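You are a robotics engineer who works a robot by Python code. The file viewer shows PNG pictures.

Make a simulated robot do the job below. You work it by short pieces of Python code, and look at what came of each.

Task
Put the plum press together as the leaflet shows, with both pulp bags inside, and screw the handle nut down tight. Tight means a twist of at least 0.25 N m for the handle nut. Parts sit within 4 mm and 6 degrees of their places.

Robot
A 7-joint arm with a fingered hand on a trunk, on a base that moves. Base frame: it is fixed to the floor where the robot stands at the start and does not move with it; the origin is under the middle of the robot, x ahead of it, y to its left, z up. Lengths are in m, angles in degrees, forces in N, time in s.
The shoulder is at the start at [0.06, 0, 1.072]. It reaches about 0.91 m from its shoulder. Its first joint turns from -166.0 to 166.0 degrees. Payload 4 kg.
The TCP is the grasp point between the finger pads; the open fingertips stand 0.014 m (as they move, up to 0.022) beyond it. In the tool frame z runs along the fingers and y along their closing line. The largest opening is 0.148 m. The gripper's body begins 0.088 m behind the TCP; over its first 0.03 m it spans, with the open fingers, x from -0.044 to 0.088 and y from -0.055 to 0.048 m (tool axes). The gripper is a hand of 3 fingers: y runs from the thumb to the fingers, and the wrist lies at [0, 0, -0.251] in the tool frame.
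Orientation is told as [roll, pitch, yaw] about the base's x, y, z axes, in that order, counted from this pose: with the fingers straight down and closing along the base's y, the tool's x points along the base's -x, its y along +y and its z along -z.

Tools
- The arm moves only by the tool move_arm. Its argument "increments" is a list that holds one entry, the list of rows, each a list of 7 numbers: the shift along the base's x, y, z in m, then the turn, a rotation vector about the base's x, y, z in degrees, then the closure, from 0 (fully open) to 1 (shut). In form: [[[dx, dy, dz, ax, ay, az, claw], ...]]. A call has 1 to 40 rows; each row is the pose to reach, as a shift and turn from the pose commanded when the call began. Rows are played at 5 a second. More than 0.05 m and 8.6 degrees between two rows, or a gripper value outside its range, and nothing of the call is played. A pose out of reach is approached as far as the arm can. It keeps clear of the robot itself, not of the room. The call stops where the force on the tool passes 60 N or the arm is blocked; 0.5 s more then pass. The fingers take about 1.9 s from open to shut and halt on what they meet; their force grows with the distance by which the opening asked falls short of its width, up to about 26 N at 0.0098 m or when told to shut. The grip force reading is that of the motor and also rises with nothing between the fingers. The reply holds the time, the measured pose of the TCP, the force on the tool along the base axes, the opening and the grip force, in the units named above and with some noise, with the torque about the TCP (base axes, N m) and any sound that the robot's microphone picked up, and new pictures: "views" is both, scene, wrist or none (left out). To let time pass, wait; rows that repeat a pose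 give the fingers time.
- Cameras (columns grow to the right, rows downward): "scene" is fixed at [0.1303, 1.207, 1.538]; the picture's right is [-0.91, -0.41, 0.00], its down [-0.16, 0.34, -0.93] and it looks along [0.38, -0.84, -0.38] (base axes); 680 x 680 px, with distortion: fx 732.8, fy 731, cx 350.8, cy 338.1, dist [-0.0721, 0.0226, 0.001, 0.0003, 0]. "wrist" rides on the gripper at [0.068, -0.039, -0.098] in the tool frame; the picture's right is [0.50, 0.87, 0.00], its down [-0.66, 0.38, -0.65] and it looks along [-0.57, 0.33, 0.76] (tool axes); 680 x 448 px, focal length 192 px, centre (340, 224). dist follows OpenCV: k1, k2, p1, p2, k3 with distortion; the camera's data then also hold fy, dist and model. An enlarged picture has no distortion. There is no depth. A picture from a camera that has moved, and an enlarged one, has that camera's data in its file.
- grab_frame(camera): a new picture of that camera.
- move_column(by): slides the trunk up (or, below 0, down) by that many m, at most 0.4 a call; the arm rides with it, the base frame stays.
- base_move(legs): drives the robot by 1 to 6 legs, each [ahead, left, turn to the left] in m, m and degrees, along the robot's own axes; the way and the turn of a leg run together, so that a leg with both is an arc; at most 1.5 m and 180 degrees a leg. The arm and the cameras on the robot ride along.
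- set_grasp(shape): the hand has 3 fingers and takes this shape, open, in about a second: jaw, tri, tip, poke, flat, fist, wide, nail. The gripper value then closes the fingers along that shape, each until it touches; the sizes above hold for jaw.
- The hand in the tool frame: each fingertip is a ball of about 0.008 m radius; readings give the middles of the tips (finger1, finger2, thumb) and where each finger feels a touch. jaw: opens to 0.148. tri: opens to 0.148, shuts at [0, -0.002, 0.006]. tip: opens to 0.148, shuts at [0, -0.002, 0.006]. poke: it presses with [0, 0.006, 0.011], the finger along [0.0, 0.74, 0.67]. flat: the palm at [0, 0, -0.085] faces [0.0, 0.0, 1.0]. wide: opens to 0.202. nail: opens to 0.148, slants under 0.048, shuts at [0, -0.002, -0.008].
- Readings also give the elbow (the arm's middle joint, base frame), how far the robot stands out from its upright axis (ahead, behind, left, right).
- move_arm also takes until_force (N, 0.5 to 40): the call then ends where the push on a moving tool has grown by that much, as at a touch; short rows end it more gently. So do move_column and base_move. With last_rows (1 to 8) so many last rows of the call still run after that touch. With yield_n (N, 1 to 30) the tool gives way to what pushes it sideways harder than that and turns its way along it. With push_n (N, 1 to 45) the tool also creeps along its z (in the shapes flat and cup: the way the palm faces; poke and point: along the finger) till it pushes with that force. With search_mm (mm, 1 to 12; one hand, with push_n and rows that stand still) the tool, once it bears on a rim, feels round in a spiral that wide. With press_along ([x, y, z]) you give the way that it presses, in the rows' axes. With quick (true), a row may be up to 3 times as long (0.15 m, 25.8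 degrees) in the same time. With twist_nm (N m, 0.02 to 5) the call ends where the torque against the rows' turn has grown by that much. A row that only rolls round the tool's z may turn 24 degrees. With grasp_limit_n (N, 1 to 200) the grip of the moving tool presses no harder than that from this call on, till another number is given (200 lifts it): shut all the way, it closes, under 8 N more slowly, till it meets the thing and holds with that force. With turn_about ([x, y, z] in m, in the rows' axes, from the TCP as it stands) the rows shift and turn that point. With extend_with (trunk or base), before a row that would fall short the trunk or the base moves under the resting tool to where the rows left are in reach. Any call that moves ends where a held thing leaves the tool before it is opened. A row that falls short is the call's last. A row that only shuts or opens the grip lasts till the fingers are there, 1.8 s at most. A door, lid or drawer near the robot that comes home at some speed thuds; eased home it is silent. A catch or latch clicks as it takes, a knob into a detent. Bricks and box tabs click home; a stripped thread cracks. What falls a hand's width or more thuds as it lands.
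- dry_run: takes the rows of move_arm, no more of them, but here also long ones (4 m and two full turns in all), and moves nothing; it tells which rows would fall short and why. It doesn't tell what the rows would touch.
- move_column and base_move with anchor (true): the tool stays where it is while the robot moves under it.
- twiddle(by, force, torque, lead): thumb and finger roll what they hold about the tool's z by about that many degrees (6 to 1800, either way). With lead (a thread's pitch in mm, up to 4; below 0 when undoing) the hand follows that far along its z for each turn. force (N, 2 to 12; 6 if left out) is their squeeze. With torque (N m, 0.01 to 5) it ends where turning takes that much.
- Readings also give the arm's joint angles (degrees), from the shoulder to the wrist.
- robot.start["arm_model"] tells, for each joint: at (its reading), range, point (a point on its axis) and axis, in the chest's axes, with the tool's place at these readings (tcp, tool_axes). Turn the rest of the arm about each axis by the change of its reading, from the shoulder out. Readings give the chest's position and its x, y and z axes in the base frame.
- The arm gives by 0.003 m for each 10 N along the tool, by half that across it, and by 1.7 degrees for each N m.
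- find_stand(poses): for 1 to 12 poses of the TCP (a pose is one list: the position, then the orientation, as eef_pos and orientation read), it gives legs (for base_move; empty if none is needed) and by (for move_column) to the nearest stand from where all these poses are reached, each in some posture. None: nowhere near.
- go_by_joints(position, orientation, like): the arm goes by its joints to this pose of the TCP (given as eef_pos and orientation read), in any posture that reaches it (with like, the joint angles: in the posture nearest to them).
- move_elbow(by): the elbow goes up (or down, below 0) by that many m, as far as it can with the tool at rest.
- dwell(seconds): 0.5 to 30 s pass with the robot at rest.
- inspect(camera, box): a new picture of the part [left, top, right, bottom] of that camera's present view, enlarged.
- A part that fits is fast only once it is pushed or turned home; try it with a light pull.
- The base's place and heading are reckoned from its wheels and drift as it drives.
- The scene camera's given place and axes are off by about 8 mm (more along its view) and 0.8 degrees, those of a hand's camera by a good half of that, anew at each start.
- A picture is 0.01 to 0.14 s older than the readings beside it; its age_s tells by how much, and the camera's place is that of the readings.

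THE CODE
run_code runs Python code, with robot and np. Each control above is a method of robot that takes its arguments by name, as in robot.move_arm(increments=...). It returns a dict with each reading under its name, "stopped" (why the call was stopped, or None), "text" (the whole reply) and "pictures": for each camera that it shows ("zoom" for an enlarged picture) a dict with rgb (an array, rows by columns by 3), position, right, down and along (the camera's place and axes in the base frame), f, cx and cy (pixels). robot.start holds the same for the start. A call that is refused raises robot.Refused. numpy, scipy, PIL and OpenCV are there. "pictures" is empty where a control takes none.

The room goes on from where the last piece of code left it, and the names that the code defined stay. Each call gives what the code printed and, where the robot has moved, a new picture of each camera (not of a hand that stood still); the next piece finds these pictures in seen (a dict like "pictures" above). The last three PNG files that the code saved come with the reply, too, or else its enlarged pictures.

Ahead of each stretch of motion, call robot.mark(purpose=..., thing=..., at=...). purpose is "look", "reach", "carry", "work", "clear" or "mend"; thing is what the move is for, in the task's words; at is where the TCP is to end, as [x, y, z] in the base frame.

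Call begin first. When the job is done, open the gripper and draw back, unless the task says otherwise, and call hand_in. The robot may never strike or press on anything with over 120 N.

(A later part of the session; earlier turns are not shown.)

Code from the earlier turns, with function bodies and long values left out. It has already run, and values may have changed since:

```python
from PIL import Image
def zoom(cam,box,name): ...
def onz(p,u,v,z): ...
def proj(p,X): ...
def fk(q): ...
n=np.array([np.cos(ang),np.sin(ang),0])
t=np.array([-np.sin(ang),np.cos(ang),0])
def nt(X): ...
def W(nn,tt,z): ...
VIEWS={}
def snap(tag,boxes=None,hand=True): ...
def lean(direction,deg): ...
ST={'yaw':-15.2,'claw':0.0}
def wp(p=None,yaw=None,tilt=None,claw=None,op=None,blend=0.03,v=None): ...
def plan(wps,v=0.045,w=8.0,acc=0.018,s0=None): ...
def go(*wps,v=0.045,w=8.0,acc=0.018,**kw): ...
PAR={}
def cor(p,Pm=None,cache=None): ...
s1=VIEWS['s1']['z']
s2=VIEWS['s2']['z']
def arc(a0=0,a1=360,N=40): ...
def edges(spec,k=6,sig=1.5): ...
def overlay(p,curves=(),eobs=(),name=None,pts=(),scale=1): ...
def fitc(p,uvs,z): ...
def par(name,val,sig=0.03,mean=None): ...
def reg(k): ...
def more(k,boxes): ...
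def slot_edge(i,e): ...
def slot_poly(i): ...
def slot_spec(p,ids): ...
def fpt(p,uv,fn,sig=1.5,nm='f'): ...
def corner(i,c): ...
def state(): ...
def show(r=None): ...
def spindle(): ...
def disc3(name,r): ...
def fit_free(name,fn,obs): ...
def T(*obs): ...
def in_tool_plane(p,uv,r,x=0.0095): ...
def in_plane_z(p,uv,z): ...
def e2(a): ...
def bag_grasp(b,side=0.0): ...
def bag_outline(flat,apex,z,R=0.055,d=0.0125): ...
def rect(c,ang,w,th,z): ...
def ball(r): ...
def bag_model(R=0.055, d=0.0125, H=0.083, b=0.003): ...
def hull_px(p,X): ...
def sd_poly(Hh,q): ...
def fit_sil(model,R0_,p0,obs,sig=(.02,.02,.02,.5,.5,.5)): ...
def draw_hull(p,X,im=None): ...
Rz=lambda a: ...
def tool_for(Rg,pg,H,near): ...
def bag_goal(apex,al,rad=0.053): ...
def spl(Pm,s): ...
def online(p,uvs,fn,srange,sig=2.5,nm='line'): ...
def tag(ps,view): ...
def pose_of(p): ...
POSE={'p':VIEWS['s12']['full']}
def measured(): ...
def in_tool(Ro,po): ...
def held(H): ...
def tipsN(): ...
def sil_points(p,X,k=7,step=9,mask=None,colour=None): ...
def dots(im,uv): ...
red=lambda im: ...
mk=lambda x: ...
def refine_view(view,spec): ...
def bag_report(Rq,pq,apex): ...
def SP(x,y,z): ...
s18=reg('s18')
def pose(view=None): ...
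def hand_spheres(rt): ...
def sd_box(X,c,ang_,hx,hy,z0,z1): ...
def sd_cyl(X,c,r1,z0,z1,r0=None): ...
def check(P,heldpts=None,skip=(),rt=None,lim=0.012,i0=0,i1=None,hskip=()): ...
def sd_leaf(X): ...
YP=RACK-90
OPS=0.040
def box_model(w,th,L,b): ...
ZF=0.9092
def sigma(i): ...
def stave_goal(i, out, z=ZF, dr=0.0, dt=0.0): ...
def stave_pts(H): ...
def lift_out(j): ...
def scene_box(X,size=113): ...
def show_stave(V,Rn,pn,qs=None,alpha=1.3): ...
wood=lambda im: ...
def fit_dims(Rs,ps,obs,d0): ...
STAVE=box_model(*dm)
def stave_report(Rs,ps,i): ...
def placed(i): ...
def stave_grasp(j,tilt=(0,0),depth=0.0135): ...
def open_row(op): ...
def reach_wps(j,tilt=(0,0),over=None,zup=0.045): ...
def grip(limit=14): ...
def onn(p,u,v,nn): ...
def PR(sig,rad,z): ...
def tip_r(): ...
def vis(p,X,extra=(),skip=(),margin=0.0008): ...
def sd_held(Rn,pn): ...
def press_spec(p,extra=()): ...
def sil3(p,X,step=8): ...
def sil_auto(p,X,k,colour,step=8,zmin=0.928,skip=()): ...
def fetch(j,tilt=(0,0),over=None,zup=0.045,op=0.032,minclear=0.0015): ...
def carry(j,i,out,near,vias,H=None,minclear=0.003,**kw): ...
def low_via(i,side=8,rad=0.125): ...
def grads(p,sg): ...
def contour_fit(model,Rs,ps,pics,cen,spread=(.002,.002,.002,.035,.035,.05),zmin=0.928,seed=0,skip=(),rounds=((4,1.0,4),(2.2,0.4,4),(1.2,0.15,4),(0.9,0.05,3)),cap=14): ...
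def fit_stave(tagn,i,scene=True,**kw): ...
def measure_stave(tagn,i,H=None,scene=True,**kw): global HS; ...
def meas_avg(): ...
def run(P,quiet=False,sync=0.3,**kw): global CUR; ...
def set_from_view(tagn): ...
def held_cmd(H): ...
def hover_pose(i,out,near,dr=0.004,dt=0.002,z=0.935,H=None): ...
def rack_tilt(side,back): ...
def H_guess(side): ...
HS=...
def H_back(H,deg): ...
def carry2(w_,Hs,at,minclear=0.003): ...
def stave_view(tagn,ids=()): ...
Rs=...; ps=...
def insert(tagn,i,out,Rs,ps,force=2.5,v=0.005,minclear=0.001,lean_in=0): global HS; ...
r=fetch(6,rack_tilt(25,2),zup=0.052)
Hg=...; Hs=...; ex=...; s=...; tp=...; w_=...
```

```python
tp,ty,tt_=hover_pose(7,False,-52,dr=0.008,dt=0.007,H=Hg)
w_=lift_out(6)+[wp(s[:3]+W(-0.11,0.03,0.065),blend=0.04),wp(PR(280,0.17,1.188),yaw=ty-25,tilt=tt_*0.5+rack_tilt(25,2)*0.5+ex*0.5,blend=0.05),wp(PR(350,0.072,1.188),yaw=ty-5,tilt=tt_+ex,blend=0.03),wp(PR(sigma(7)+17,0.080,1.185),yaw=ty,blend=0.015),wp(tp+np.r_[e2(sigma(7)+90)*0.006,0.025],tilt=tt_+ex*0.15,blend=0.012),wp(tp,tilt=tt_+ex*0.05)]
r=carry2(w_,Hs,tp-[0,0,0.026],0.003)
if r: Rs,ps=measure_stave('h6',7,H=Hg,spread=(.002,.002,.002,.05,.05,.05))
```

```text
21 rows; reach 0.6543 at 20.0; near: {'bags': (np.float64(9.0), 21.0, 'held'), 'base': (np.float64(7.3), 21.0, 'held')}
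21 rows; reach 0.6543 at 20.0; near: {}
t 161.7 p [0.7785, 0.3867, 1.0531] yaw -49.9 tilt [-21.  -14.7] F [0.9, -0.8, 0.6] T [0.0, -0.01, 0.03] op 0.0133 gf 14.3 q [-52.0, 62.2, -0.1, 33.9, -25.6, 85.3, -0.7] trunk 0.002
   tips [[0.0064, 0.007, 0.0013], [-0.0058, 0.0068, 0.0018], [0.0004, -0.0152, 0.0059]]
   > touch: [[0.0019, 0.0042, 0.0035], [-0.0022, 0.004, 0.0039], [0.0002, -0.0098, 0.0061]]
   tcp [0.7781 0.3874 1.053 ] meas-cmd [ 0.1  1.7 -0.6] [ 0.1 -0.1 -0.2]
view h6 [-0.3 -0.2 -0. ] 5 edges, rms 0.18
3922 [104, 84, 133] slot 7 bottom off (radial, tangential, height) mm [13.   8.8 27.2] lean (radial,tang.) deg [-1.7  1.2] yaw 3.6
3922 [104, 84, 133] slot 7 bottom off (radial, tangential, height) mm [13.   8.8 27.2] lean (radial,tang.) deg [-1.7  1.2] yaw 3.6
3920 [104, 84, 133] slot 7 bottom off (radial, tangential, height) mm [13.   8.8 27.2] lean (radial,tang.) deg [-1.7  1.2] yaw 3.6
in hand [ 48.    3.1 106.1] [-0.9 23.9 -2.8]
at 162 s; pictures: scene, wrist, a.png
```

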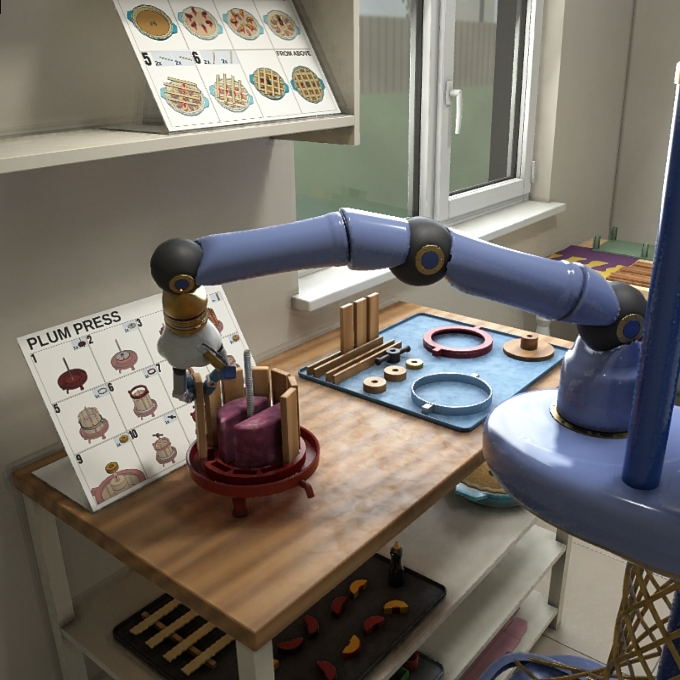

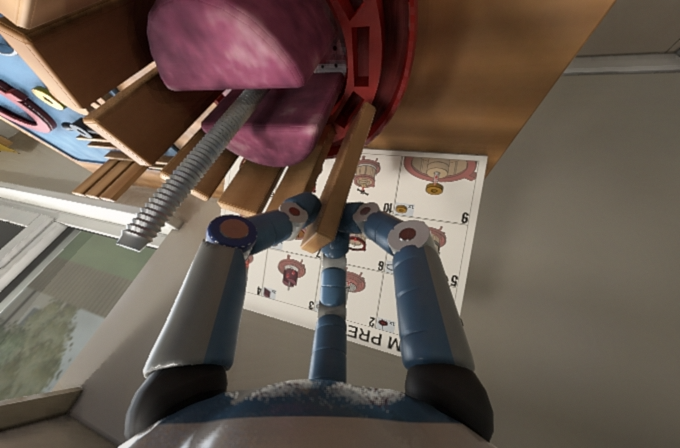

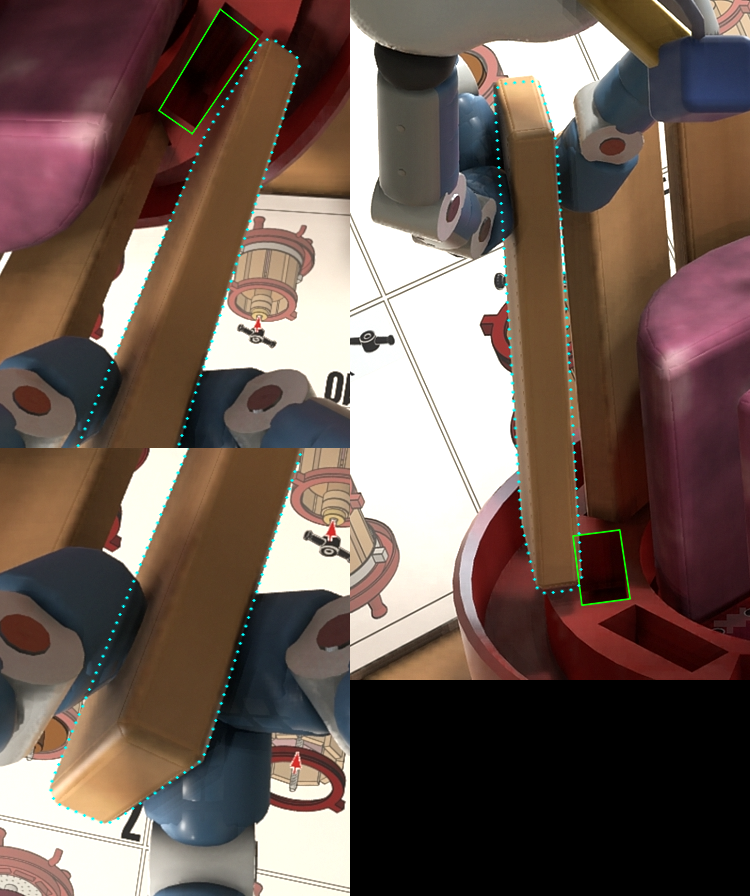

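```python
V=VIEWS['h6']; zs_=more('h6',[(265,0,465,132)])[0]; V['spec']=press_spec(zs_,[sd_held(Rs,ps)]); refine_view('h6',V['spec'])
Rs,ps=fit_stave('h6',7,spread=(.002,.002,.002,.05,.05,.05))
X=STAVE@Rs.T+ps; qs=[sil_auto(V['z'][0],X,5,None),sil_auto(V['z'][1],X,6,None),sil_auto(V['scene'],X,5,None,8)]
for b0 in (0.0015,0.002):
    R2,p2,dm2,e=fit_dims(Rs,ps,list(zip(V['z'][:2]+[V['scene']],qs)),np.array([0.036,0.011,0.133,b0])); print(dm2,np.median(np.abs(e))); stave_report(R2,p2,7)
```

```text
view h6 [ 0.4 -1.5  0.5] 24 edges, rms 0.34
3848 [100, 79, 132] slot 7 bottom off (radial, tangential, height) mm [12.9  6.9 27.6] lean (radial,tang.) deg [-1.6  0.9] yaw 3.4
3823 [100, 79, 132] slot 7 bottom off (radial, tangential, height) mm [12.9  6.9 27.6] lean (radial,tang.) deg [-1.6  1. ] yaw 3.5
3824 [100, 79, 132] slot 7 bottom off (radial, tangential, height) mm [12.9  6.9 27.6] lean (radial,tang.) deg [-1.6  1. ] yaw 3.5
in hand [ 46.1   2.9 106.6] [-0.8 24.2 -2.6]
[0.0375 0.0122 0.1347 0.0028] 0.41662186062610074
slot 7 bottom off (radial, tangential, height) mm [12.9  6.4 27. ] lean (radial,tang.) deg [-1.6  1.1] yaw 3.5
[0.0375 0.0122 0.1347 0.0028] 0.4157029858018588
slot 7 bottom off (radial, tangential, height) mm [12.9  6.4 27. ] lean (radial,tang.) deg [-1.6  1.1] yaw 3.5
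at 162 s; pictures: a.png
```

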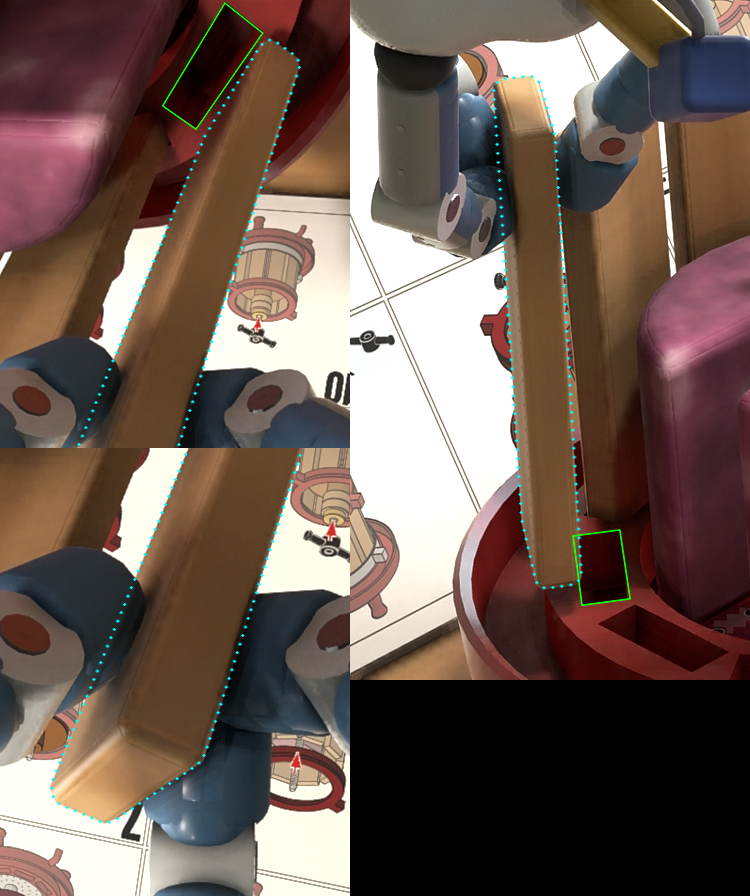

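```python
ok=insert('h6',7,False,Rs,ps)
```

```text
9 rows; reach 0.6561 at 3.0; near: {}
t 164.2 p [0.7768, 0.3739, 1.0258] yaw -53.1 tilt [-21.8 -11.6] F [-0.5, 0.4, 2.1] T [0.01, 0.0, 0.0] op 0.0134 gf 14.2 q [-50.8, 64.3, -0.1, 34.3, -24.4, 85.4, 1.5] trunk 0.002
   tips [[0.0064, 0.007, 0.0013], [-0.0058, 0.0068, 0.0018], [0.0004, -0.0152, 0.0059]]
   > touch: [[0.0029, 0.0034, 0.0042], [-0.0034, 0.0043, 0.004], [-0.0003, -0.0098, 0.0062]]
   > stopped in row 9: the force on the tool changed by as much as was asked; the commanded pose now lies on the row's line, as far along as the tool got
   tcp [0.7765 0.3738 1.0258] meas-cmd [ 0.5  0.3 -0. ] [-0.3  0.2  0.2]
slot 7 bottom off (radial, tangential, height) mm [ 0.2  0.1 -0. ] lean (radial,tang.) deg [-0.  -0.1] yaw -0.1
at 164 s; pictures: scene, wrist
```

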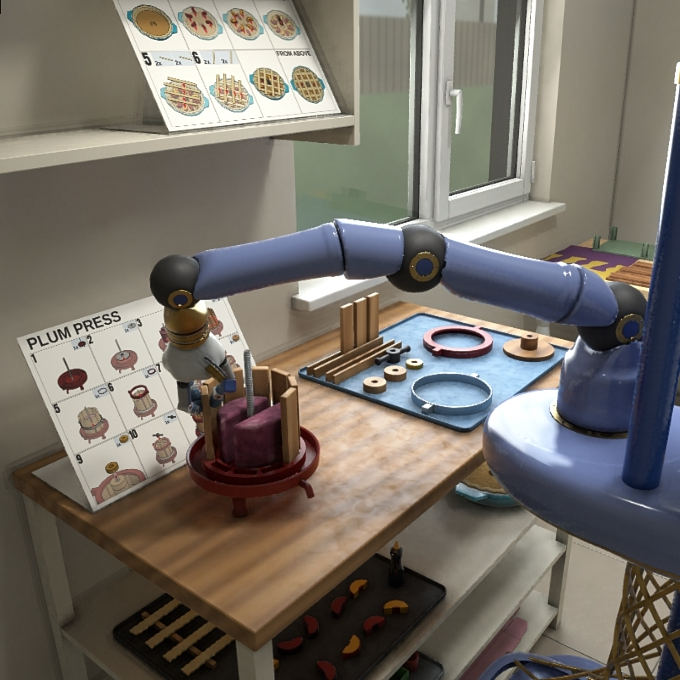

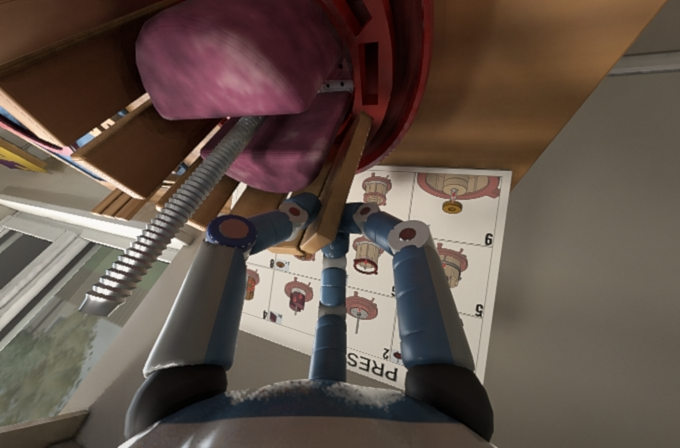

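```python
placed(7)
def reach_wps(j,tilt=(0,0),over=None,zup=0.045):
    s=state(); g=stave_grasp(j,tilt)
    L=over or [wp(s[:3]+[0,0,zup],blend=0.012)]
    return g,L+[wp(W((g@n)-0.075,g@t+0.03,1.058),yaw=YP+0.08*(s[3]-YP),tilt=tilt,op=OPS,blend=0.06),wp(g+np.array([0,0,0.04]),yaw=YP,blend=0.016),wp(g,v=0.016)]
s=state()
over=[wp(s[:3]+[0,0,0.03],tilt=s[4:6]+lean(205,1),blend=0.01),wp(s[:3]+[0,0,0.07],tilt=s[4:6]*0.9+lean(205,4),blend=0.02),wp(PR(350,0.075,1.115),tilt=lean(205,7),yaw=s[3]-10,blend=0.04)]
r=fetch(7,rack_tilt(2,5),over=over)
if r:
    Hg=H_back(H_guess(2),2.0); Hs=[H_back(Hg,-2.5),H_back(Hg,3)]
    tp,ty,tt_=hover_pose(8,False,-16,dr=0.008,dt=0.005,H=Hg); s=state(); print(tp,ty,tt_)
    w_=lift_out(7)+[wp(s[:3]+W(-0.10,0.03,0.065),blend=0.05),wp(PR(205,0.15,1.07),yaw=ty-25,tilt=(0,0),blend=0.06),wp(PR(150,0.125,1.068),yaw=ty,blend=0.04),wp(PR(105,0.1,1.066),tilt=tt_*0.5,blend=0.025),wp(tp+[0,0,0.003],tilt=tt_)]
    r=carry2(w_,Hs,tp-[0,0,0.026],0.003)
    if r: Rs,ps=measure_stave('h7',8,H=Hg,spread=(.002,.002,.002,.05,.05,.05))
```

```text
20 rows; reach 0.6528 at 1.0; near: {'spindle': (np.float64(10.1), 1.75, 'h20'), 'shelf': (np.float64(10.3), 15.25, 'h43'), 'stv7': (np.float64(8.5), 18.75, 'h8'), 'stv8': (np.float64(6.8), 18.75, 'h8'), 'pl6': (np.float64(7.1), 0.0, 'h8'), 'pl7': (np.float64(2.3), 0.0, 'h0')}
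opened 0.033 [0.3, -0.6, 0.3] None
t 170.1 p [0.7978, -0.2059, 0.986] yaw -104.2 tilt [-3. -4.] F [-0.6, 0.0, -0.6] T [-0.01, 0.01, -0.03] op 0.0399 gf 0.1 q [10.3, 64.1, -2.9, 38.0, 2.0, 73.0, -12.9] trunk 0.002
   tips [[0.0226, 0.0139, 0.0062], [-0.0235, 0.013, 0.0065], [0.0004, -0.0278, 0.0065]]
   tcp [ 0.7972 -0.2064  0.9861] meas-cmd [ 0.6 -2.   0.6] [0.1 0.3 0.3]
t 172.0 p [0.7978, -0.2058, 0.9857] yaw -104.2 tilt [-2.8 -3.9] F [0.0, -0.2, 0.5] T [-0.01, 0.04, 0.0] op 0.013 gf 13.7 q [10.3, 64.1, -2.9, 38.1, 2.0, 73.0, -12.9] trunk 0.002
   tips [[0.0049, 0.0046, 0.0054], [-0.0061, 0.0049, 0.004], [0.0001, -0.0179, 0.0061]]
   > mean force: [-0.16, 0.02, 0.21]
   > touch: [[0.0029, 0.0023, 0.0037], [-0.0039, 0.0016, 0.0039], [0.0002, -0.0109, 0.006]]
   tcp [ 0.7971 -0.2063  0.9857] meas-cmd [ 0.4 -1.4  0.1] [0.1 0.2 0.3]
[0.7364 0.4083 1.0541] -14.973839374830579 [-2.0182 -1.7415]
21 rows; reach 0.6489 at 1.0; near: {'bags': (np.float64(9.3), 21.0, 'held'), 'base': (np.float64(10.4), 21.0, 'held'), 'stv8': (np.float64(5.4), 0.0, 'h10'), 'pl7': (np.float64(11.0), 21.0, 'held')}
21 rows; reach 0.6380 at 21.0; near: {}
t 176.7 p [0.7363, 0.4098, 1.0563] yaw -15.2 tilt [-2.1 -1.3] F [0.2, -0.8, -1.7] T [-0.04, -0.02, 0.0] op 0.0125 gf 13.9 q [-38.9, 55.7, 21.7, 44.2, -20.3, 82.8, -35.7] trunk 0.002
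   tips [[0.0049, 0.0046, 0.0054], [-0.0044, 0.0044, 0.0038], [-0.0005, -0.0176, 0.0055]]
   > touch: [-, -, [-0.0001, -0.0118, 0.0058]]
   tcp [0.7358 0.4096 1.0568] meas-cmd [-0.6  1.3 -0.3] [-0.2 -0.1  0.5]
view h7 [1.3 0.3 0.1] 47 edges, rms 0.14
3526 [83, 78, 135] slot 8 bottom off (radial, tangential, height) mm [ 7.   6.8 30. ] lean (radial,tang.) deg [0.8 0.2] yaw 0.7
3526 [83, 78, 135] slot 8 bottom off (radial, tangential, height) mm [ 7.   6.8 29.9] lean (radial,tang.) deg [0.8 0.2] yaw 0.7
3528 [83, 78, 135] slot 8 bottom off (radial, tangential, height) mm [ 7.   6.8 29.9] lean (radial,tang.) deg [0.8 0.2] yaw 0.7
in hand [  4.2  -3.4 118.3] [ 2.6  1.4 -0.8]
at 177 s; pictures: scene, wrist, a.png
```

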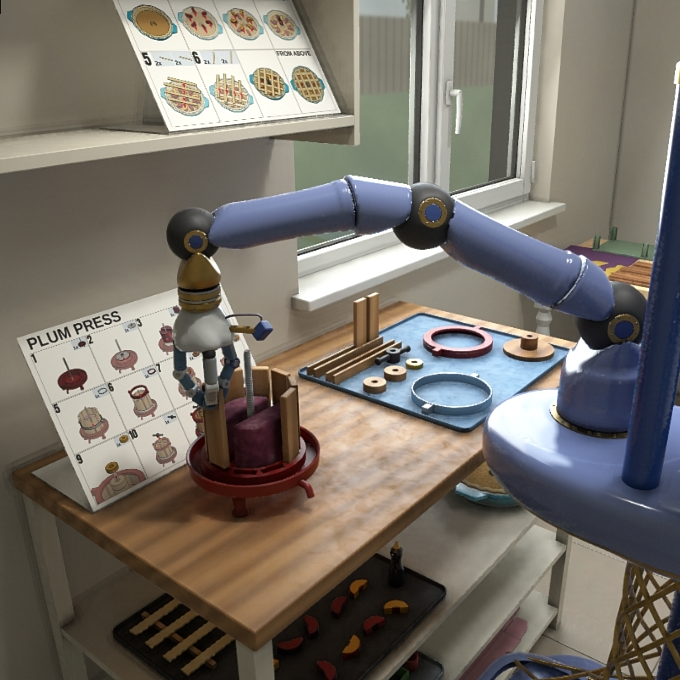

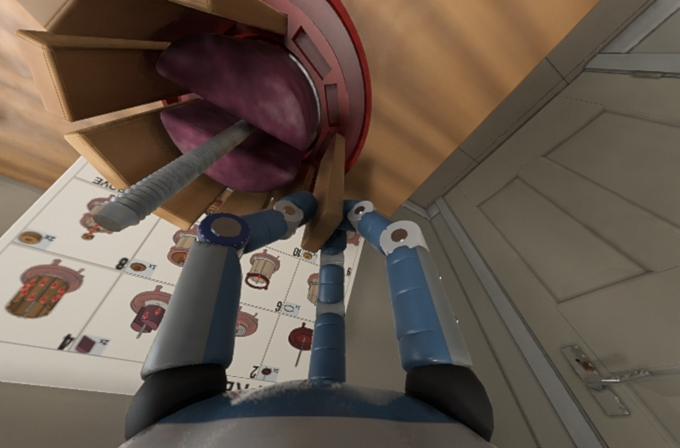

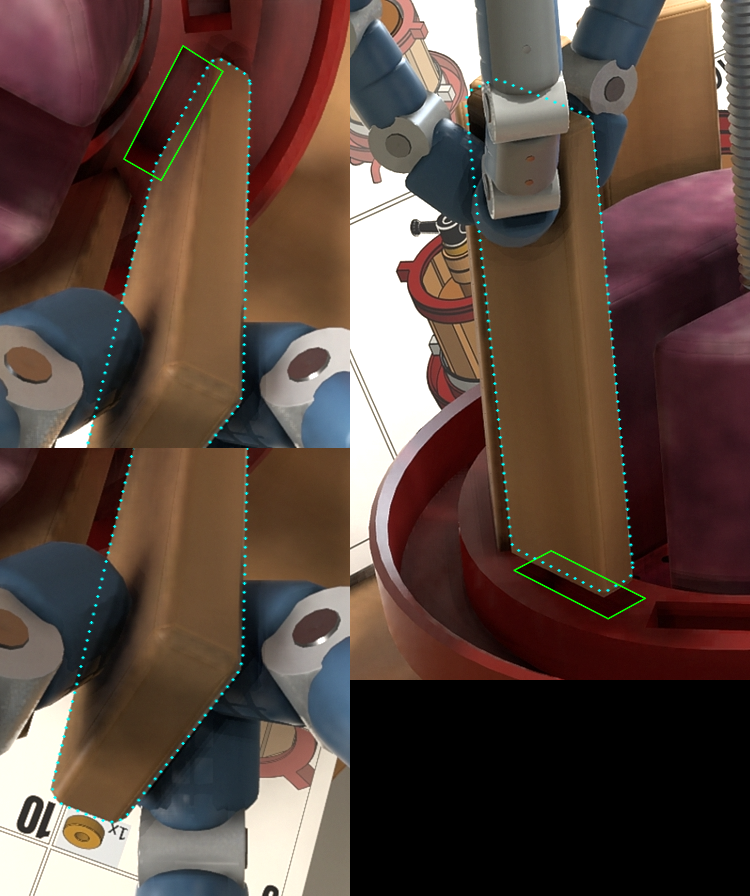

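```python
ok=insert('h7',8,False,Rs,ps)
if ok:
    placed(8); s=state()
    over=[wp(s[:3]+[0,0,0.05],tilt=s[4:6]+lean(205,1),blend=0.015),wp(PR(120,0.095,1.088),yaw=s[3]-5,tilt=(0,0),blend=0.03),wp(PR(195,0.12,1.088),yaw=s[3]-25,blend=0.05)]
    r=fetch(8,rack_tilt(2,8),over=over)
    if r:
        Hg=H_back(H_guess(2),3.5); Hs=[H_back(Hg,-3.5),H_back(Hg,4)]
        tp,ty,tt_=hover_pose(9,False,20,dr=0.009,dt=0.004,H=Hg); s=state(); print(tp,ty,tt_)
        w_=lift_out(8)+[wp(s[:3]+W(-0.10,0.03,0.065),blend=0.05),wp(PR(205,0.15,1.07),yaw=ty-28,tilt=(0,0),blend=0.06),wp(PR(155,0.128,1.068),yaw=ty-8,blend=0.04),wp(PR(122,0.105,1.064),yaw=ty,tilt=tt_,blend=0.02),wp(tp+[0,0,0.001])]
        r=carry2(w_,Hs,tp-[0,0,0.026],0.003)
        if r: Rs,ps=measure_stave('h8',9,H=Hg,spread=(.002,.002,.002,.05,.05,.05))
```

```text
8 rows; reach 0.6408 at 0.0; near: {}
t 179.0 p [0.7433, 0.3978, 1.0284] yaw -15.7 tilt [-1.3 -1.4] F [-0.1, -0.5, 0.1] T [-0.01, -0.03, -0.02] op 0.0126 gf 14.5 q [-36.6, 55.4, 21.5, 49.8, -20.0, 76.9, -35.7] trunk 0.002
   tips [[0.0049, 0.0046, 0.0054], [-0.0044, 0.0044, 0.0038], [-0.0005, -0.0176, 0.0055]]
   > touch: [-, -, [0.0002, -0.012, 0.0052]]
   > stopped in row 8: the force on the tool changed by as much as was asked; the commanded pose now lies on the row's line, as far along as the tool got
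   tcp [0.7423 0.3982 1.0283] meas-cmd [ 1.  -1.2 -0. ] [ 0.   0.1 -0.2]
slot 8 bottom off (radial, tangential, height) mm [-0.2 -0.5  0.6] lean (radial,tang.) deg [-0.   0.1] yaw 0.0
22 rows; reach 0.6490 at 20.0; near: {'spindle': (np.float64(2.4), 1.5, 'h20'), 'stv8': (np.float64(8.3), 21.0, 'h8'), 'stv9': (np.float64(6.3), 21.75, 'h9'), 'pl7': (np.float64(7.9), 0.0, 'h8'), 'pl8': (np.float64(4.0), 0.0, 'h0')}
opened 0.0316 [0.1, 0.4, 0.7] None
t 185.5 p [0.7831, -0.2529, 0.9853] yaw -104.1 tilt [-4.1 -7.2] F [-0.6, 0.0, -0.6] T [0.06, 0.02, 0.0] op 0.0395 gf 0.0 q [14.5, 62.7, -3.1, 41.0, 3.2, 68.0, -17.7] trunk 0.002
   tips [[0.025, 0.0133, 0.0059], [-0.0247, 0.0144, 0.0064], [-0.0008, -0.027, 0.0061]]
   tcp [ 0.7833 -0.2523  0.9857] meas-cmd [-0.8 -0.4 -0.1] [ 0.1 -0.2  0. ]
t 187.2 p [0.7828, -0.2528, 0.9851] yaw -104.1 tilt [-4.1 -7.1] F [-0.4, -0.1, 0.2] T [0.03, 0.09, -0.03] op 0.0138 gf 13.8 q [14.5, 62.7, -3.1, 40.9, 3.2, 68.2, -17.7] trunk 0.002
   tips [[0.0061, 0.0067, 0.0048], [-0.0065, 0.0069, 0.0025], [0.0002, -0.016, 0.0053]]
   > mean force: [-0.28, -0.1, 0.26]
   > touch: [[0.0041, 0.0027, 0.0029], [-0.0036, 0.0032, 0.0024], [0.0006, -0.0109, 0.0068]]
   tcp [ 0.783  -0.2522  0.9855] meas-cmd [-0.8 -0.2 -0.2] [ 0.1 -0.1  0.1]
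[0.6859 0.4044 1.0542] 21.05501082991488 [ 0.7913 -2.0566]
22 rows; reach 0.6465 at 1.0; near: {'bags': (np.float64(8.2), 22.0, 'held'), 'base': (np.float64(8.4), 22.0, 'held'), 'stv9': (np.float64(4.8), 0.0, 'h10'), 'pl8': (np.float64(9.7), 22.0, 'held')}
22 rows; reach 0.5960 at 3.5; near: {}
t 192.1 p [0.6869, 0.4051, 1.0547] yaw 21.1 tilt [ 0.6 -1.9] F [0.2, -0.2, 0.0] T [0.01, -0.01, 0.02] op 0.0128 gf 13.6 q [-31.6, 44.5, 30.2, 68.5, -22.6, 70.6, -65.0] trunk 0.002
   tips [[0.006, 0.0054, 0.0032], [-0.0057, 0.0059, 0.0035], [0.0002, -0.016, 0.0053]]
   > touch: [-, -, [0.0002, -0.0109, 0.0052]]
   tcp [0.6865 0.4054 1.0552] meas-cmd [ 0.6  1.  -0.1] [-0.  -0.1  0.2]
view h8 [ 0.5 -0.4 -0.1] 33 edges, rms 0.19
3645 [79, 77, 145] slot 9 bottom off (radial, tangential, height) mm [14.9  4.5 27.8] lean (radial,tang.) deg [-2.4 -0.3] yaw 0.2
3644 [79, 77, 145] slot 9 bottom off (radial, tangential, height) mm [14.9  4.5 27.8] lean (radial,tang.) deg [-2.4 -0.3] yaw 0.2
3645 [79, 77, 145] slot 9 bottom off (radial, tangential, height) mm [14.9  4.5 27.8] lean (radial,tang.) deg [-2.4 -0.3] yaw 0.2
in hand [  5.3  -0.2 118.5] [ 1.1  2.  -0.1]
at 192 s; pictures: scene, wrist, a.png
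```

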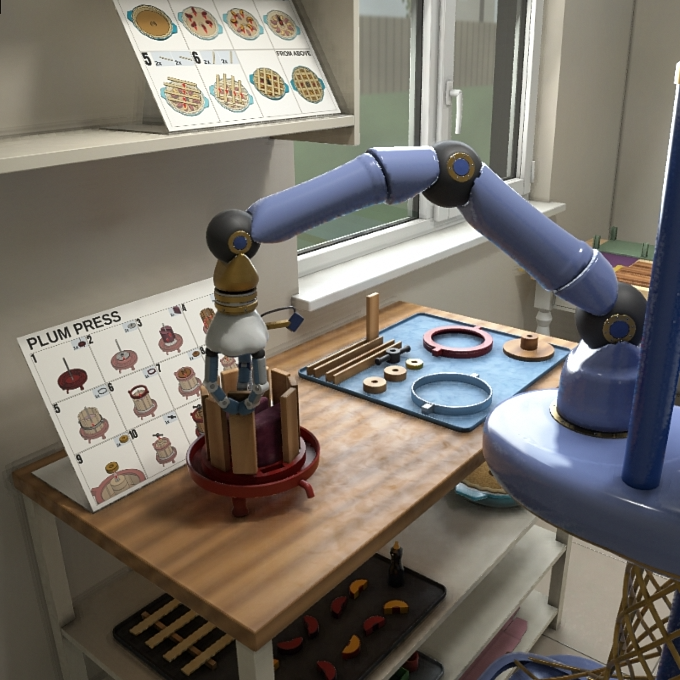

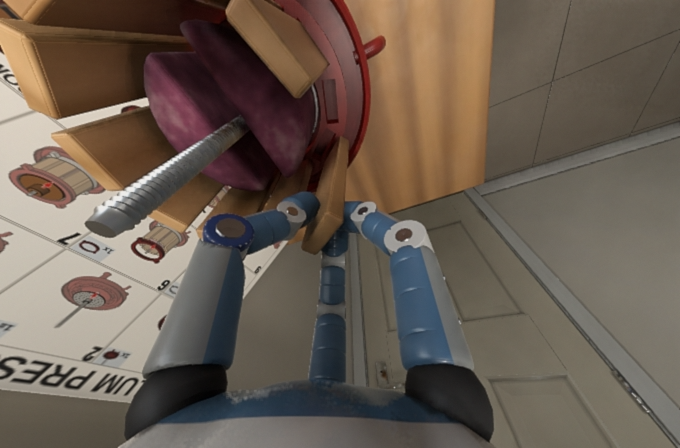

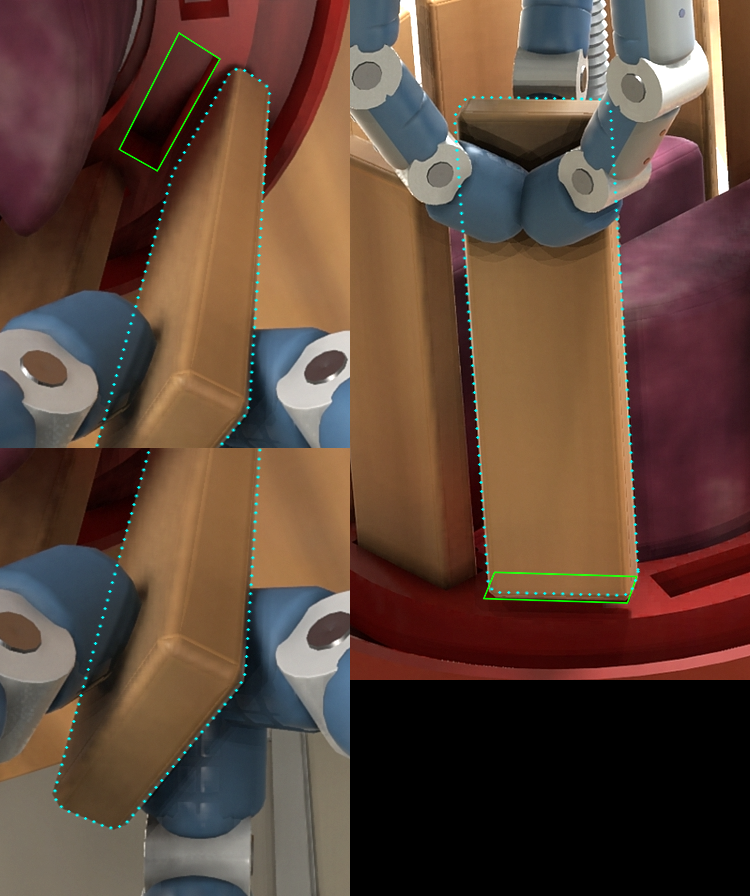

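```python
ok=insert('h8',9,False,Rs,ps)
if ok:
    placed(9); s=state()
    over=[wp(s[:3]+[0,0,0.05],blend=0.015),wp(PR(150,0.105,1.088),yaw=s[3]-12,tilt=(0,0),blend=0.03),wp(PR(205,0.13,1.088),yaw=s[3]-35,blend=0.05)]
    r=fetch(9,rack_tilt(3.5,11),over=over)
    if r:
        Hg=H_back(H_guess(3.5),2.5); Hs=[H_back(Hg,-2.5),H_back(Hg,4)]
        tp,ty,tt_=hover_pose(0,False,56,dr=0.016,dt=0.0,H=Hg); s=state(); print(tp,ty,tt_)
        w_=lift_out(9)+[wp(s[:3]+W(-0.10,0.03,0.065),blend=0.05),wp(PR(205,0.16,1.07),yaw=ty-20,tilt=(0,0),blend=0.06),wp(PR(155,0.135,1.066),yaw=ty,tilt=tt_,blend=0.03),wp(tp+[0,0,0.001])]
        r=carry2(w_,Hs,tp-[0,0,0.026],0.003)
        if r: Rs,ps=measure_stave('h9',0,H=Hg,spread=(.002,.002,.002,.05,.05,.05))
```

```text
8 rows; reach 0.5900 at 2.0; near: {}
t 194.4 p [0.6939, 0.3963, 1.0279] yaw 21.2 tilt [-1.2 -3.2] F [-0.3, 1.0, -0.6] T [-0.01, -0.01, -0.01] op 0.013 gf 13.8 q [-32.1, 46.0, 28.5, 70.3, -24.8, 67.6, -64.4] trunk 0.002
   tips [[0.0049, 0.0068, 0.0029], [-0.0057, 0.0059, 0.0035], [0.0002, -0.016, 0.0053]]
   > touch: [-, -, [-0.0005, -0.0109, 0.006]]
   > stopped in row 8: the force on the tool changed by as much as was asked; the commanded pose now lies on the row's line, as far along as the tool got
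   tcp [0.6941 0.3966 1.028 ] meas-cmd [ 0.4 -0.8  0. ] [ 0.3  0.3 -0.1]
slot 9 bottom off (radial, tangential, height) mm [-0.1 -0.1  0.3] lean (radial,tang.) deg [-0.1  0. ] yaw 0.1
23 rows; reach 0.6494 at 21.0; near: {'spindle': (np.float64(2.8), 0.0, 'h20'), 'stv9': (np.float64(7.8), 22.25, 'h8'), 'pl8': (np.float64(7.2), 0.0, 'h8'), 'pl9': (np.float64(2.7), 0.0, 'h0')}
opened 0.0327 [0.3, 0.0, 1.2] None
t 201.1 p [0.7715, -0.2998, 0.9847] yaw -104.2 tilt [-6.4 -9.7] F [-0.2, -0.7, 0.0] T [0.02, 0.0, 0.0] op 0.0388 gf 0.1 q [18.2, 62.9, -3.5, 41.3, 3.8, 64.1, -21.8] trunk 0.002
   tips [[0.024, 0.0147, 0.0066], [-0.0246, 0.014, 0.0057], [0.0002, -0.028, 0.0054]]
   tcp [ 0.7712 -0.2999  0.9849] meas-cmd [-0.5 -0.6 -1.1] [ 0.2 -0.4 -0.1]
t 202.8 p [0.7715, -0.2997, 0.9849] yaw -104.2 tilt [-6.4 -9.7] F [-0.3, 0.4, -0.1] T [0.01, 0.01, 0.03] op 0.0099 gf 13.5 q [18.2, 62.9, -3.5, 41.3, 3.8, 64.2, -21.8] trunk 0.002
   tips [[0.0074, 0.004, 0.0062], [-0.0058, 0.0053, 0.0057], [-0.0006, -0.0203, 0.0062]]
   > mean force: [-0.03, 0.05, 0.12]
   > touch: [[0.0028, 0.0006, 0.0052], [-0.0032, 0.0009, 0.0061], [-0.0002, -0.0143, 0.0062]]
   tcp [ 0.7711 -0.2998  0.9851] meas-cmd [-0.5 -0.3 -0.6] [ 0.1 -0.3 -0. ]
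[0.643  0.3776 1.0541] 57.11430934726019 [ 2.5629 -2.8524]
26 rows; reach 0.6468 at 1.0; near: {'base': (np.float64(8.4), 26.0, 'held'), 'pl1': (np.float64(10.4), 26.0, 'held'), 'pl9': (np.float64(10.1), 26.0, 'held')}
26 rows; reach 0.5957 at 3.5; near: {}
t 208.4 p [0.6416, 0.3757, 1.0534] yaw 57.2 tilt [ 2.6 -2.8] F [0.2, 0.1, -1.0] T [0.02, 0.04, 0.01] op 0.0113 gf 13.7 q [-22.5, 35.3, 37.2, 87.4, -23.2, 61.2, -97.9] trunk 0.002
   tips [[0.0052, 0.0032, 0.0052], [-0.0044, 0.0043, 0.0049], [0.0002, -0.0189, 0.0058]]
   > touch: [-, -, [0.0003, -0.0142, 0.0059]]
   tcp [0.6415 0.376  1.0539] meas-cmd [-1.5 -1.6 -1.2] [0.1 0.1 0.1]
view h9 [0.4 0.4 0.1] 12 edges, rms 0.52
3354 [62, 88, 139] slot 0 bottom off (radial, tangential, height) mm [10.6  1.7 28.3] lean (radial,tang.) deg [ 1.9 -0.1] yaw 0.2
3355 [62, 88, 139] slot 0 bottom off (radial, tangential, height) mm [10.6  1.7 28.3] lean (radial,tang.) deg [ 1.9 -0.1] yaw 0.2
3355 [62, 88, 139] slot 0 bottom off (radial, tangential, height) mm [10.6  1.7 28.3] lean (radial,tang.) deg [ 1.9 -0.1] yaw 0.2
in hand [  7.3  -9.4 117. ] [ 4.5  3.6 -0.1]
at 208 s; pictures: scene, wrist, a.png
```

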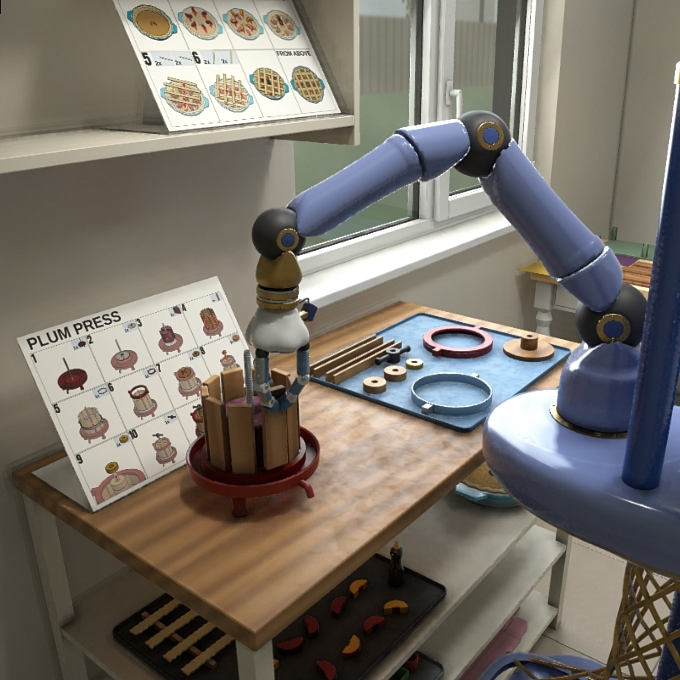

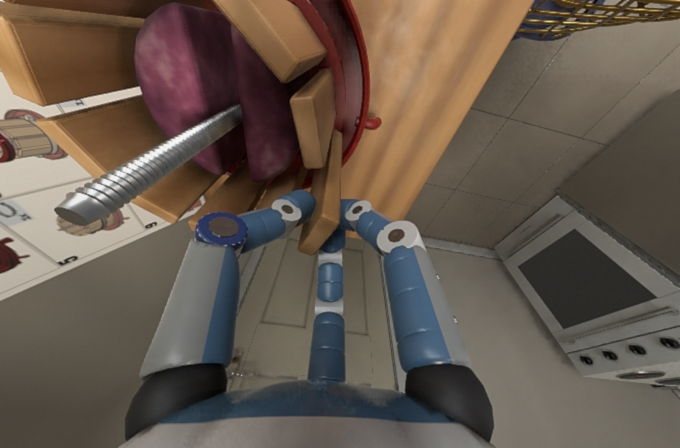

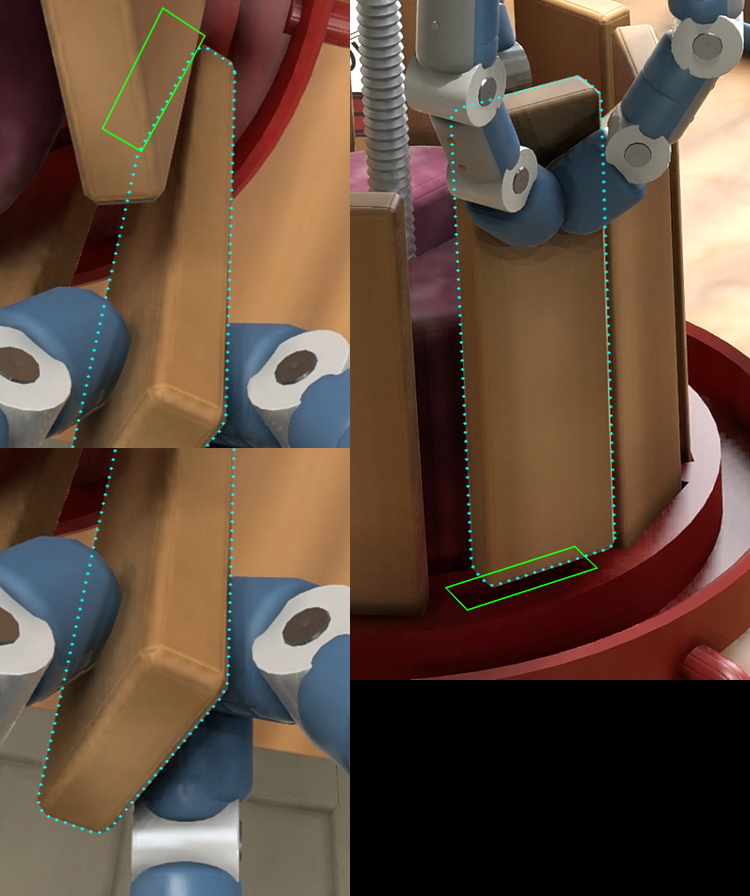

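```python
ok=insert('h9',0,False,Rs,ps)
if ok: placed(0)
zho=zoom('scene',[398,345,511,458],'a.png'); zri=zoom('scene',[405,290,518,403],'b.png'); tag([zho,zri],'scene')
Image.fromarray(np.vstack([s18[1]['rgb'],s18[2]['rgb']])).save('c.png')
```

```text
9 rows; reach 0.5379 at 3.0; near: {}
t 211.0 p [0.6567, 0.3698, 1.0257] yaw 56.9 tilt [ 4.  -1.6] F [0.4, -0.5, 0.7] T [-0.05, 0.03, 0.03] op 0.0114 gf 14.5 q [-21.2, 39.2, 36.5, 86.5, -23.3, 58.7, -99.6] trunk 0.002
   tips [[0.0052, 0.0032, 0.0052], [-0.0044, 0.0043, 0.0049], [0.0002, -0.0189, 0.0058]]
   > touch: [-, -, [0.0003, -0.0134, 0.0051]]
   > stopped in row 9: the force on the tool changed by as much as was asked; the commanded pose now lies on the row's line, as far along as the tool got
   tcp [0.6566 0.3704 1.0264] meas-cmd [2.  0.4 0. ] [-0.2  0.2 -0.4]
slot 0 bottom off (radial, tangential, height) mm [-0.6 -0.7 -0.3] lean (radial,tang.) deg [0.1 0.1] yaw -0.1
at 211 s; pictures: scene, wrist, a.png, b.png, c.png
```

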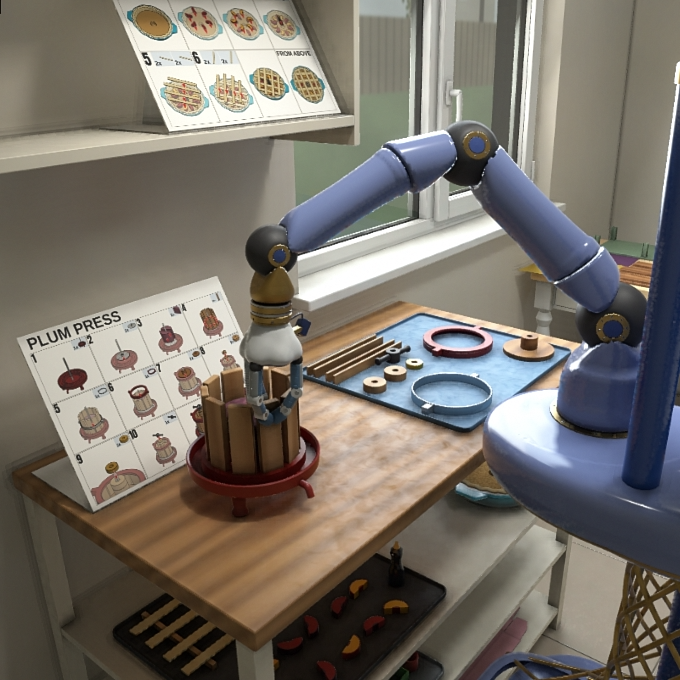

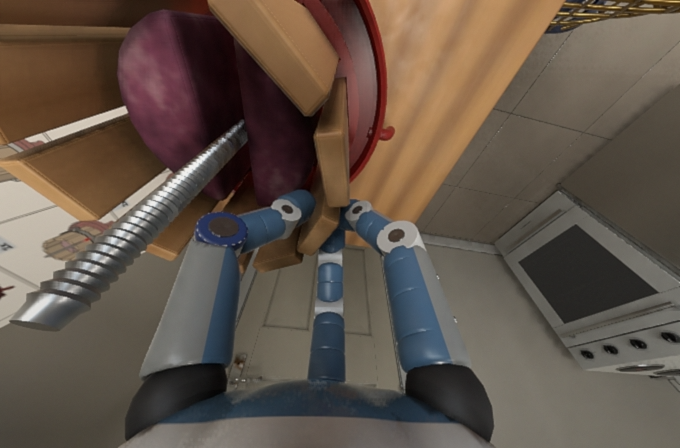

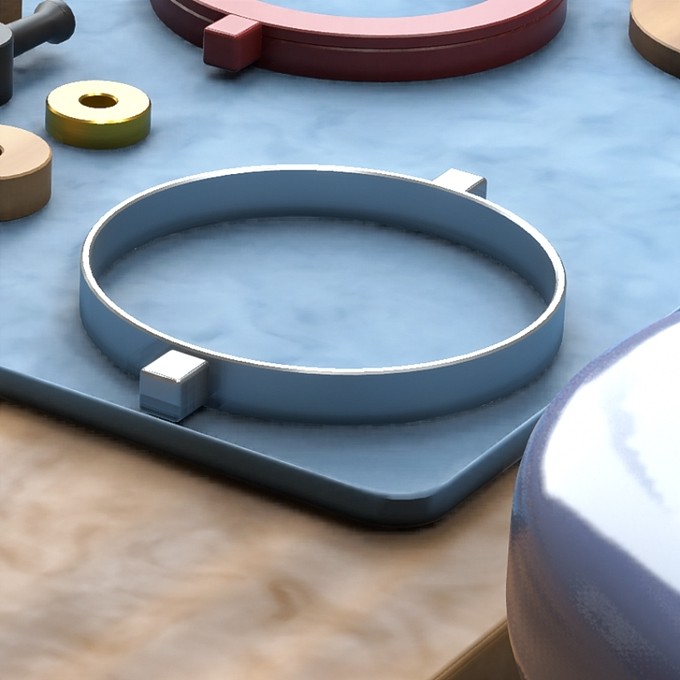

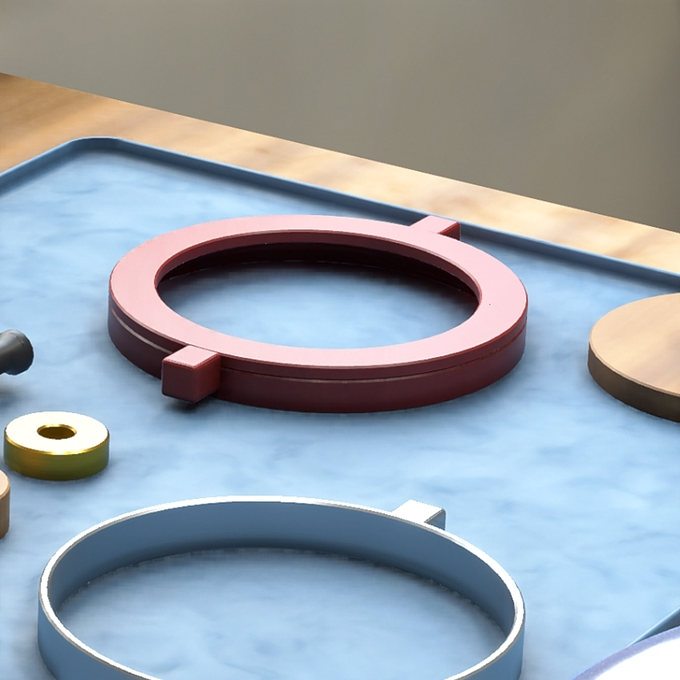

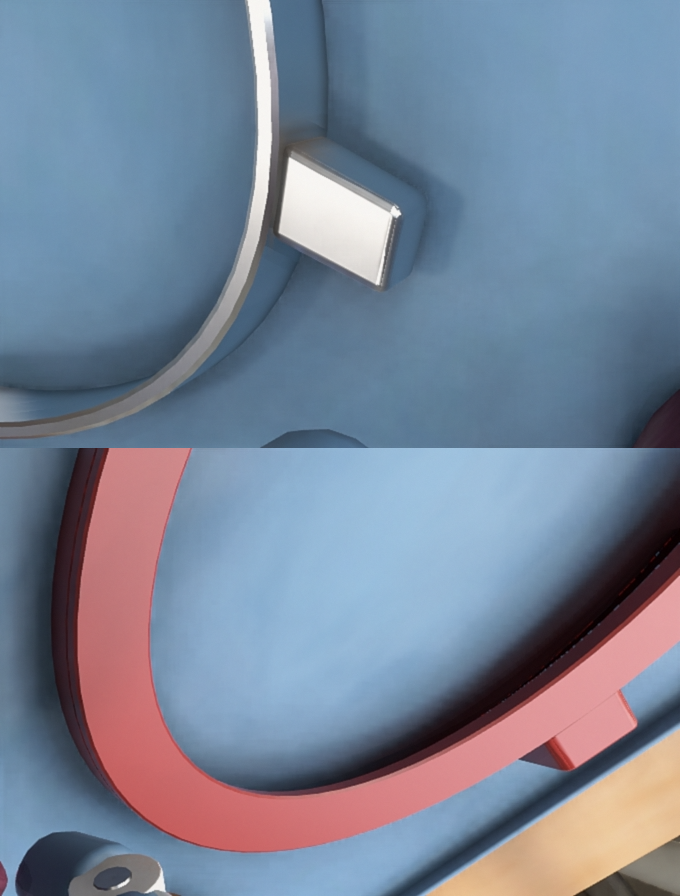

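```python
for k in ('h1','h2'):
    pass
ESPEC2=[]
for k in ('h3','h4','h5','h6','h7','h8'): ESPEC2+=VIEWS[k]['spec']
par('c_hoop',[0.5133,-0.110]);par('hoop_o',[0.884,0.082]);par('hoop_i',[0.884,0.079])
for z in (0.882,0.884,0.886): print(z,fitc(zho,[(82,252),(565,285),(320,165),(350,375),(170,182),(500,347),(200,352)],z),fitc(s2[0],[(50,270),(320,28),(590,300),(120,100),(520,120),(80,420)],z))
par('c_ring',[0.5805,-0.388]);par('ring_o',[0.884,0.084]);par('ring_i',[0.884,0.0627])
for z in (0.882,0.884,0.886): print(z,fitc(zri,[(109,283),(527,300),(320,215),(330,365),(170,232),(470,345)],z),fitc(s18[2],[(95,40),(78,200),(130,345),(250,404),(400,370),(600,245)],z),fitc(zri,[(155,278),(483,295),(320,229),(330,346)],z),fitc(s18[2],[(180,30),(150,180),(200,320),(270,343),(400,310),(600,180)],z))
print('hoop bottom front',T((zho,330,423),(zho,330,423))if 0 else onz(cor(zho),350,423,0.865)[:2]-PAR['c_hoop'])
print('ear far',[onz(cor(s18[1]),u_,v_,0.882) for u_,v_ in [(288,150),(398,207),(382,288),(277,232)]])
print('ear near',[onz(cor(zho),u_,v_,0.882) for u_,v_ in [(141,371),(179,382),(207,360),(172,350)]],[onz(cor(s2[0]),u_,v_,0.882) for u_,v_ in [(577,233),(638,200),(648,250),(588,280)]])
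print('ring ears',[onz(cor(zri),u_,v_,0.884) for u_,v_ in [(163,360),(195,368),(432,216),(460,222)]],[onz(cor(s18[2]),u_,v_,0.884) for u_,v_ in [(568,323),(637,275)]])
print('tray corner rim',T((zho,415,496),(s1[2],573,135)), 'rim left',[nt(onz(cor(zho),u_,v_,0.871)) for u_,v_ in [(0,368),(200,430),(380,492),(470,465),(535,410)]])
```

```text
0.882 (array([ 0.5122, -0.1128]), np.float64(0.082823595802748)) (array([ 0.5123, -0.1098]), np.float64(0.08424547236211515))
0.884 (array([ 0.5111, -0.1087]), np.float64(0.08257099697214897)) (array([ 0.5118, -0.1091]), np.float64(0.08336414774780149))
0.886 (array([ 0.51  , -0.1047]), np.float64(0.08231839814154912)) (array([ 0.5114, -0.1085]), np.float64(0.08248282313348454))
0.882 (array([ 0.583 , -0.3973]), np.float64(0.08309106050663988)) (array([ 0.5817, -0.3929]), np.float64(0.08298055494158783)) (array([ 0.5827, -0.3988]), np.float64(0.06546038926985479)) (array([ 0.5817, -0.391 ]), np.float64(0.0634760386106204))
0.884 (array([ 0.5817, -0.3924]), np.float64(0.08283764595111381)) (array([ 0.581 , -0.3913]), np.float64(0.08190795409705395)) (array([ 0.5814, -0.3938]), np.float64(0.06526074546521353)) (array([ 0.581 , -0.3894]), np.float64(0.06265555177885684))
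0.886 (array([ 0.5803, -0.3875]), np.float64(0.08258423139558767)) (array([ 0.5804, -0.3896]), np.float64(0.08083535325252265)) (array([ 0.58  , -0.3889]), np.float64(0.06506110166057193)) (array([ 0.5804, -0.3877]), np.float64(0.06183506494710291))
hoop bottom front [-0.0351  0.0753]
ear far [array([ 0.4979, -0.1919,  0.882 ]), array([ 0.4943, -0.2091,  0.882 ]), array([ 0.4804, -0.2058,  0.882 ]), array([ 0.4849, -0.1886,  0.882 ])]
ear near [array([ 0.5429, -0.0113,  0.882 ]), array([ 0.529 , -0.0088,  0.882 ]), array([ 0.5256, -0.0275,  0.882 ]), array([ 0.5385, -0.0299,  0.882 ])] [array([ 0.5258, -0.027 ,  0.882 ]), array([ 0.5294, -0.0107,  0.882 ]), array([ 0.5423, -0.0135,  0.882 ]), array([ 0.5384, -0.0301,  0.882 ])]
ring ears [array([ 0.6143, -0.2941,  0.884 ]), array([ 0.6004, -0.2912,  0.884 ]), array([ 0.5599, -0.4894,  0.884 ]), array([ 0.5472, -0.487 ,  0.884 ])] [array([ 0.5481, -0.487 ,  0.884 ]), array([ 0.5626, -0.4905,  0.884 ])]
tray corner rim (array([0.4429, 0.0176, 0.8724]), [0.0010841508224546084, 0.0010841508224545733]) rim left [array([0.5784, 0.1347, 0.871 ]), array([0.5016, 0.131 , 0.871 ]), array([0.434 , 0.1315, 0.871 ]), array([0.4206, 0.0983, 0.871 ]), array([0.4228, 0.0521, 0.871 ])]
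at 211 s; pictures: none, as the robot has not moved
```

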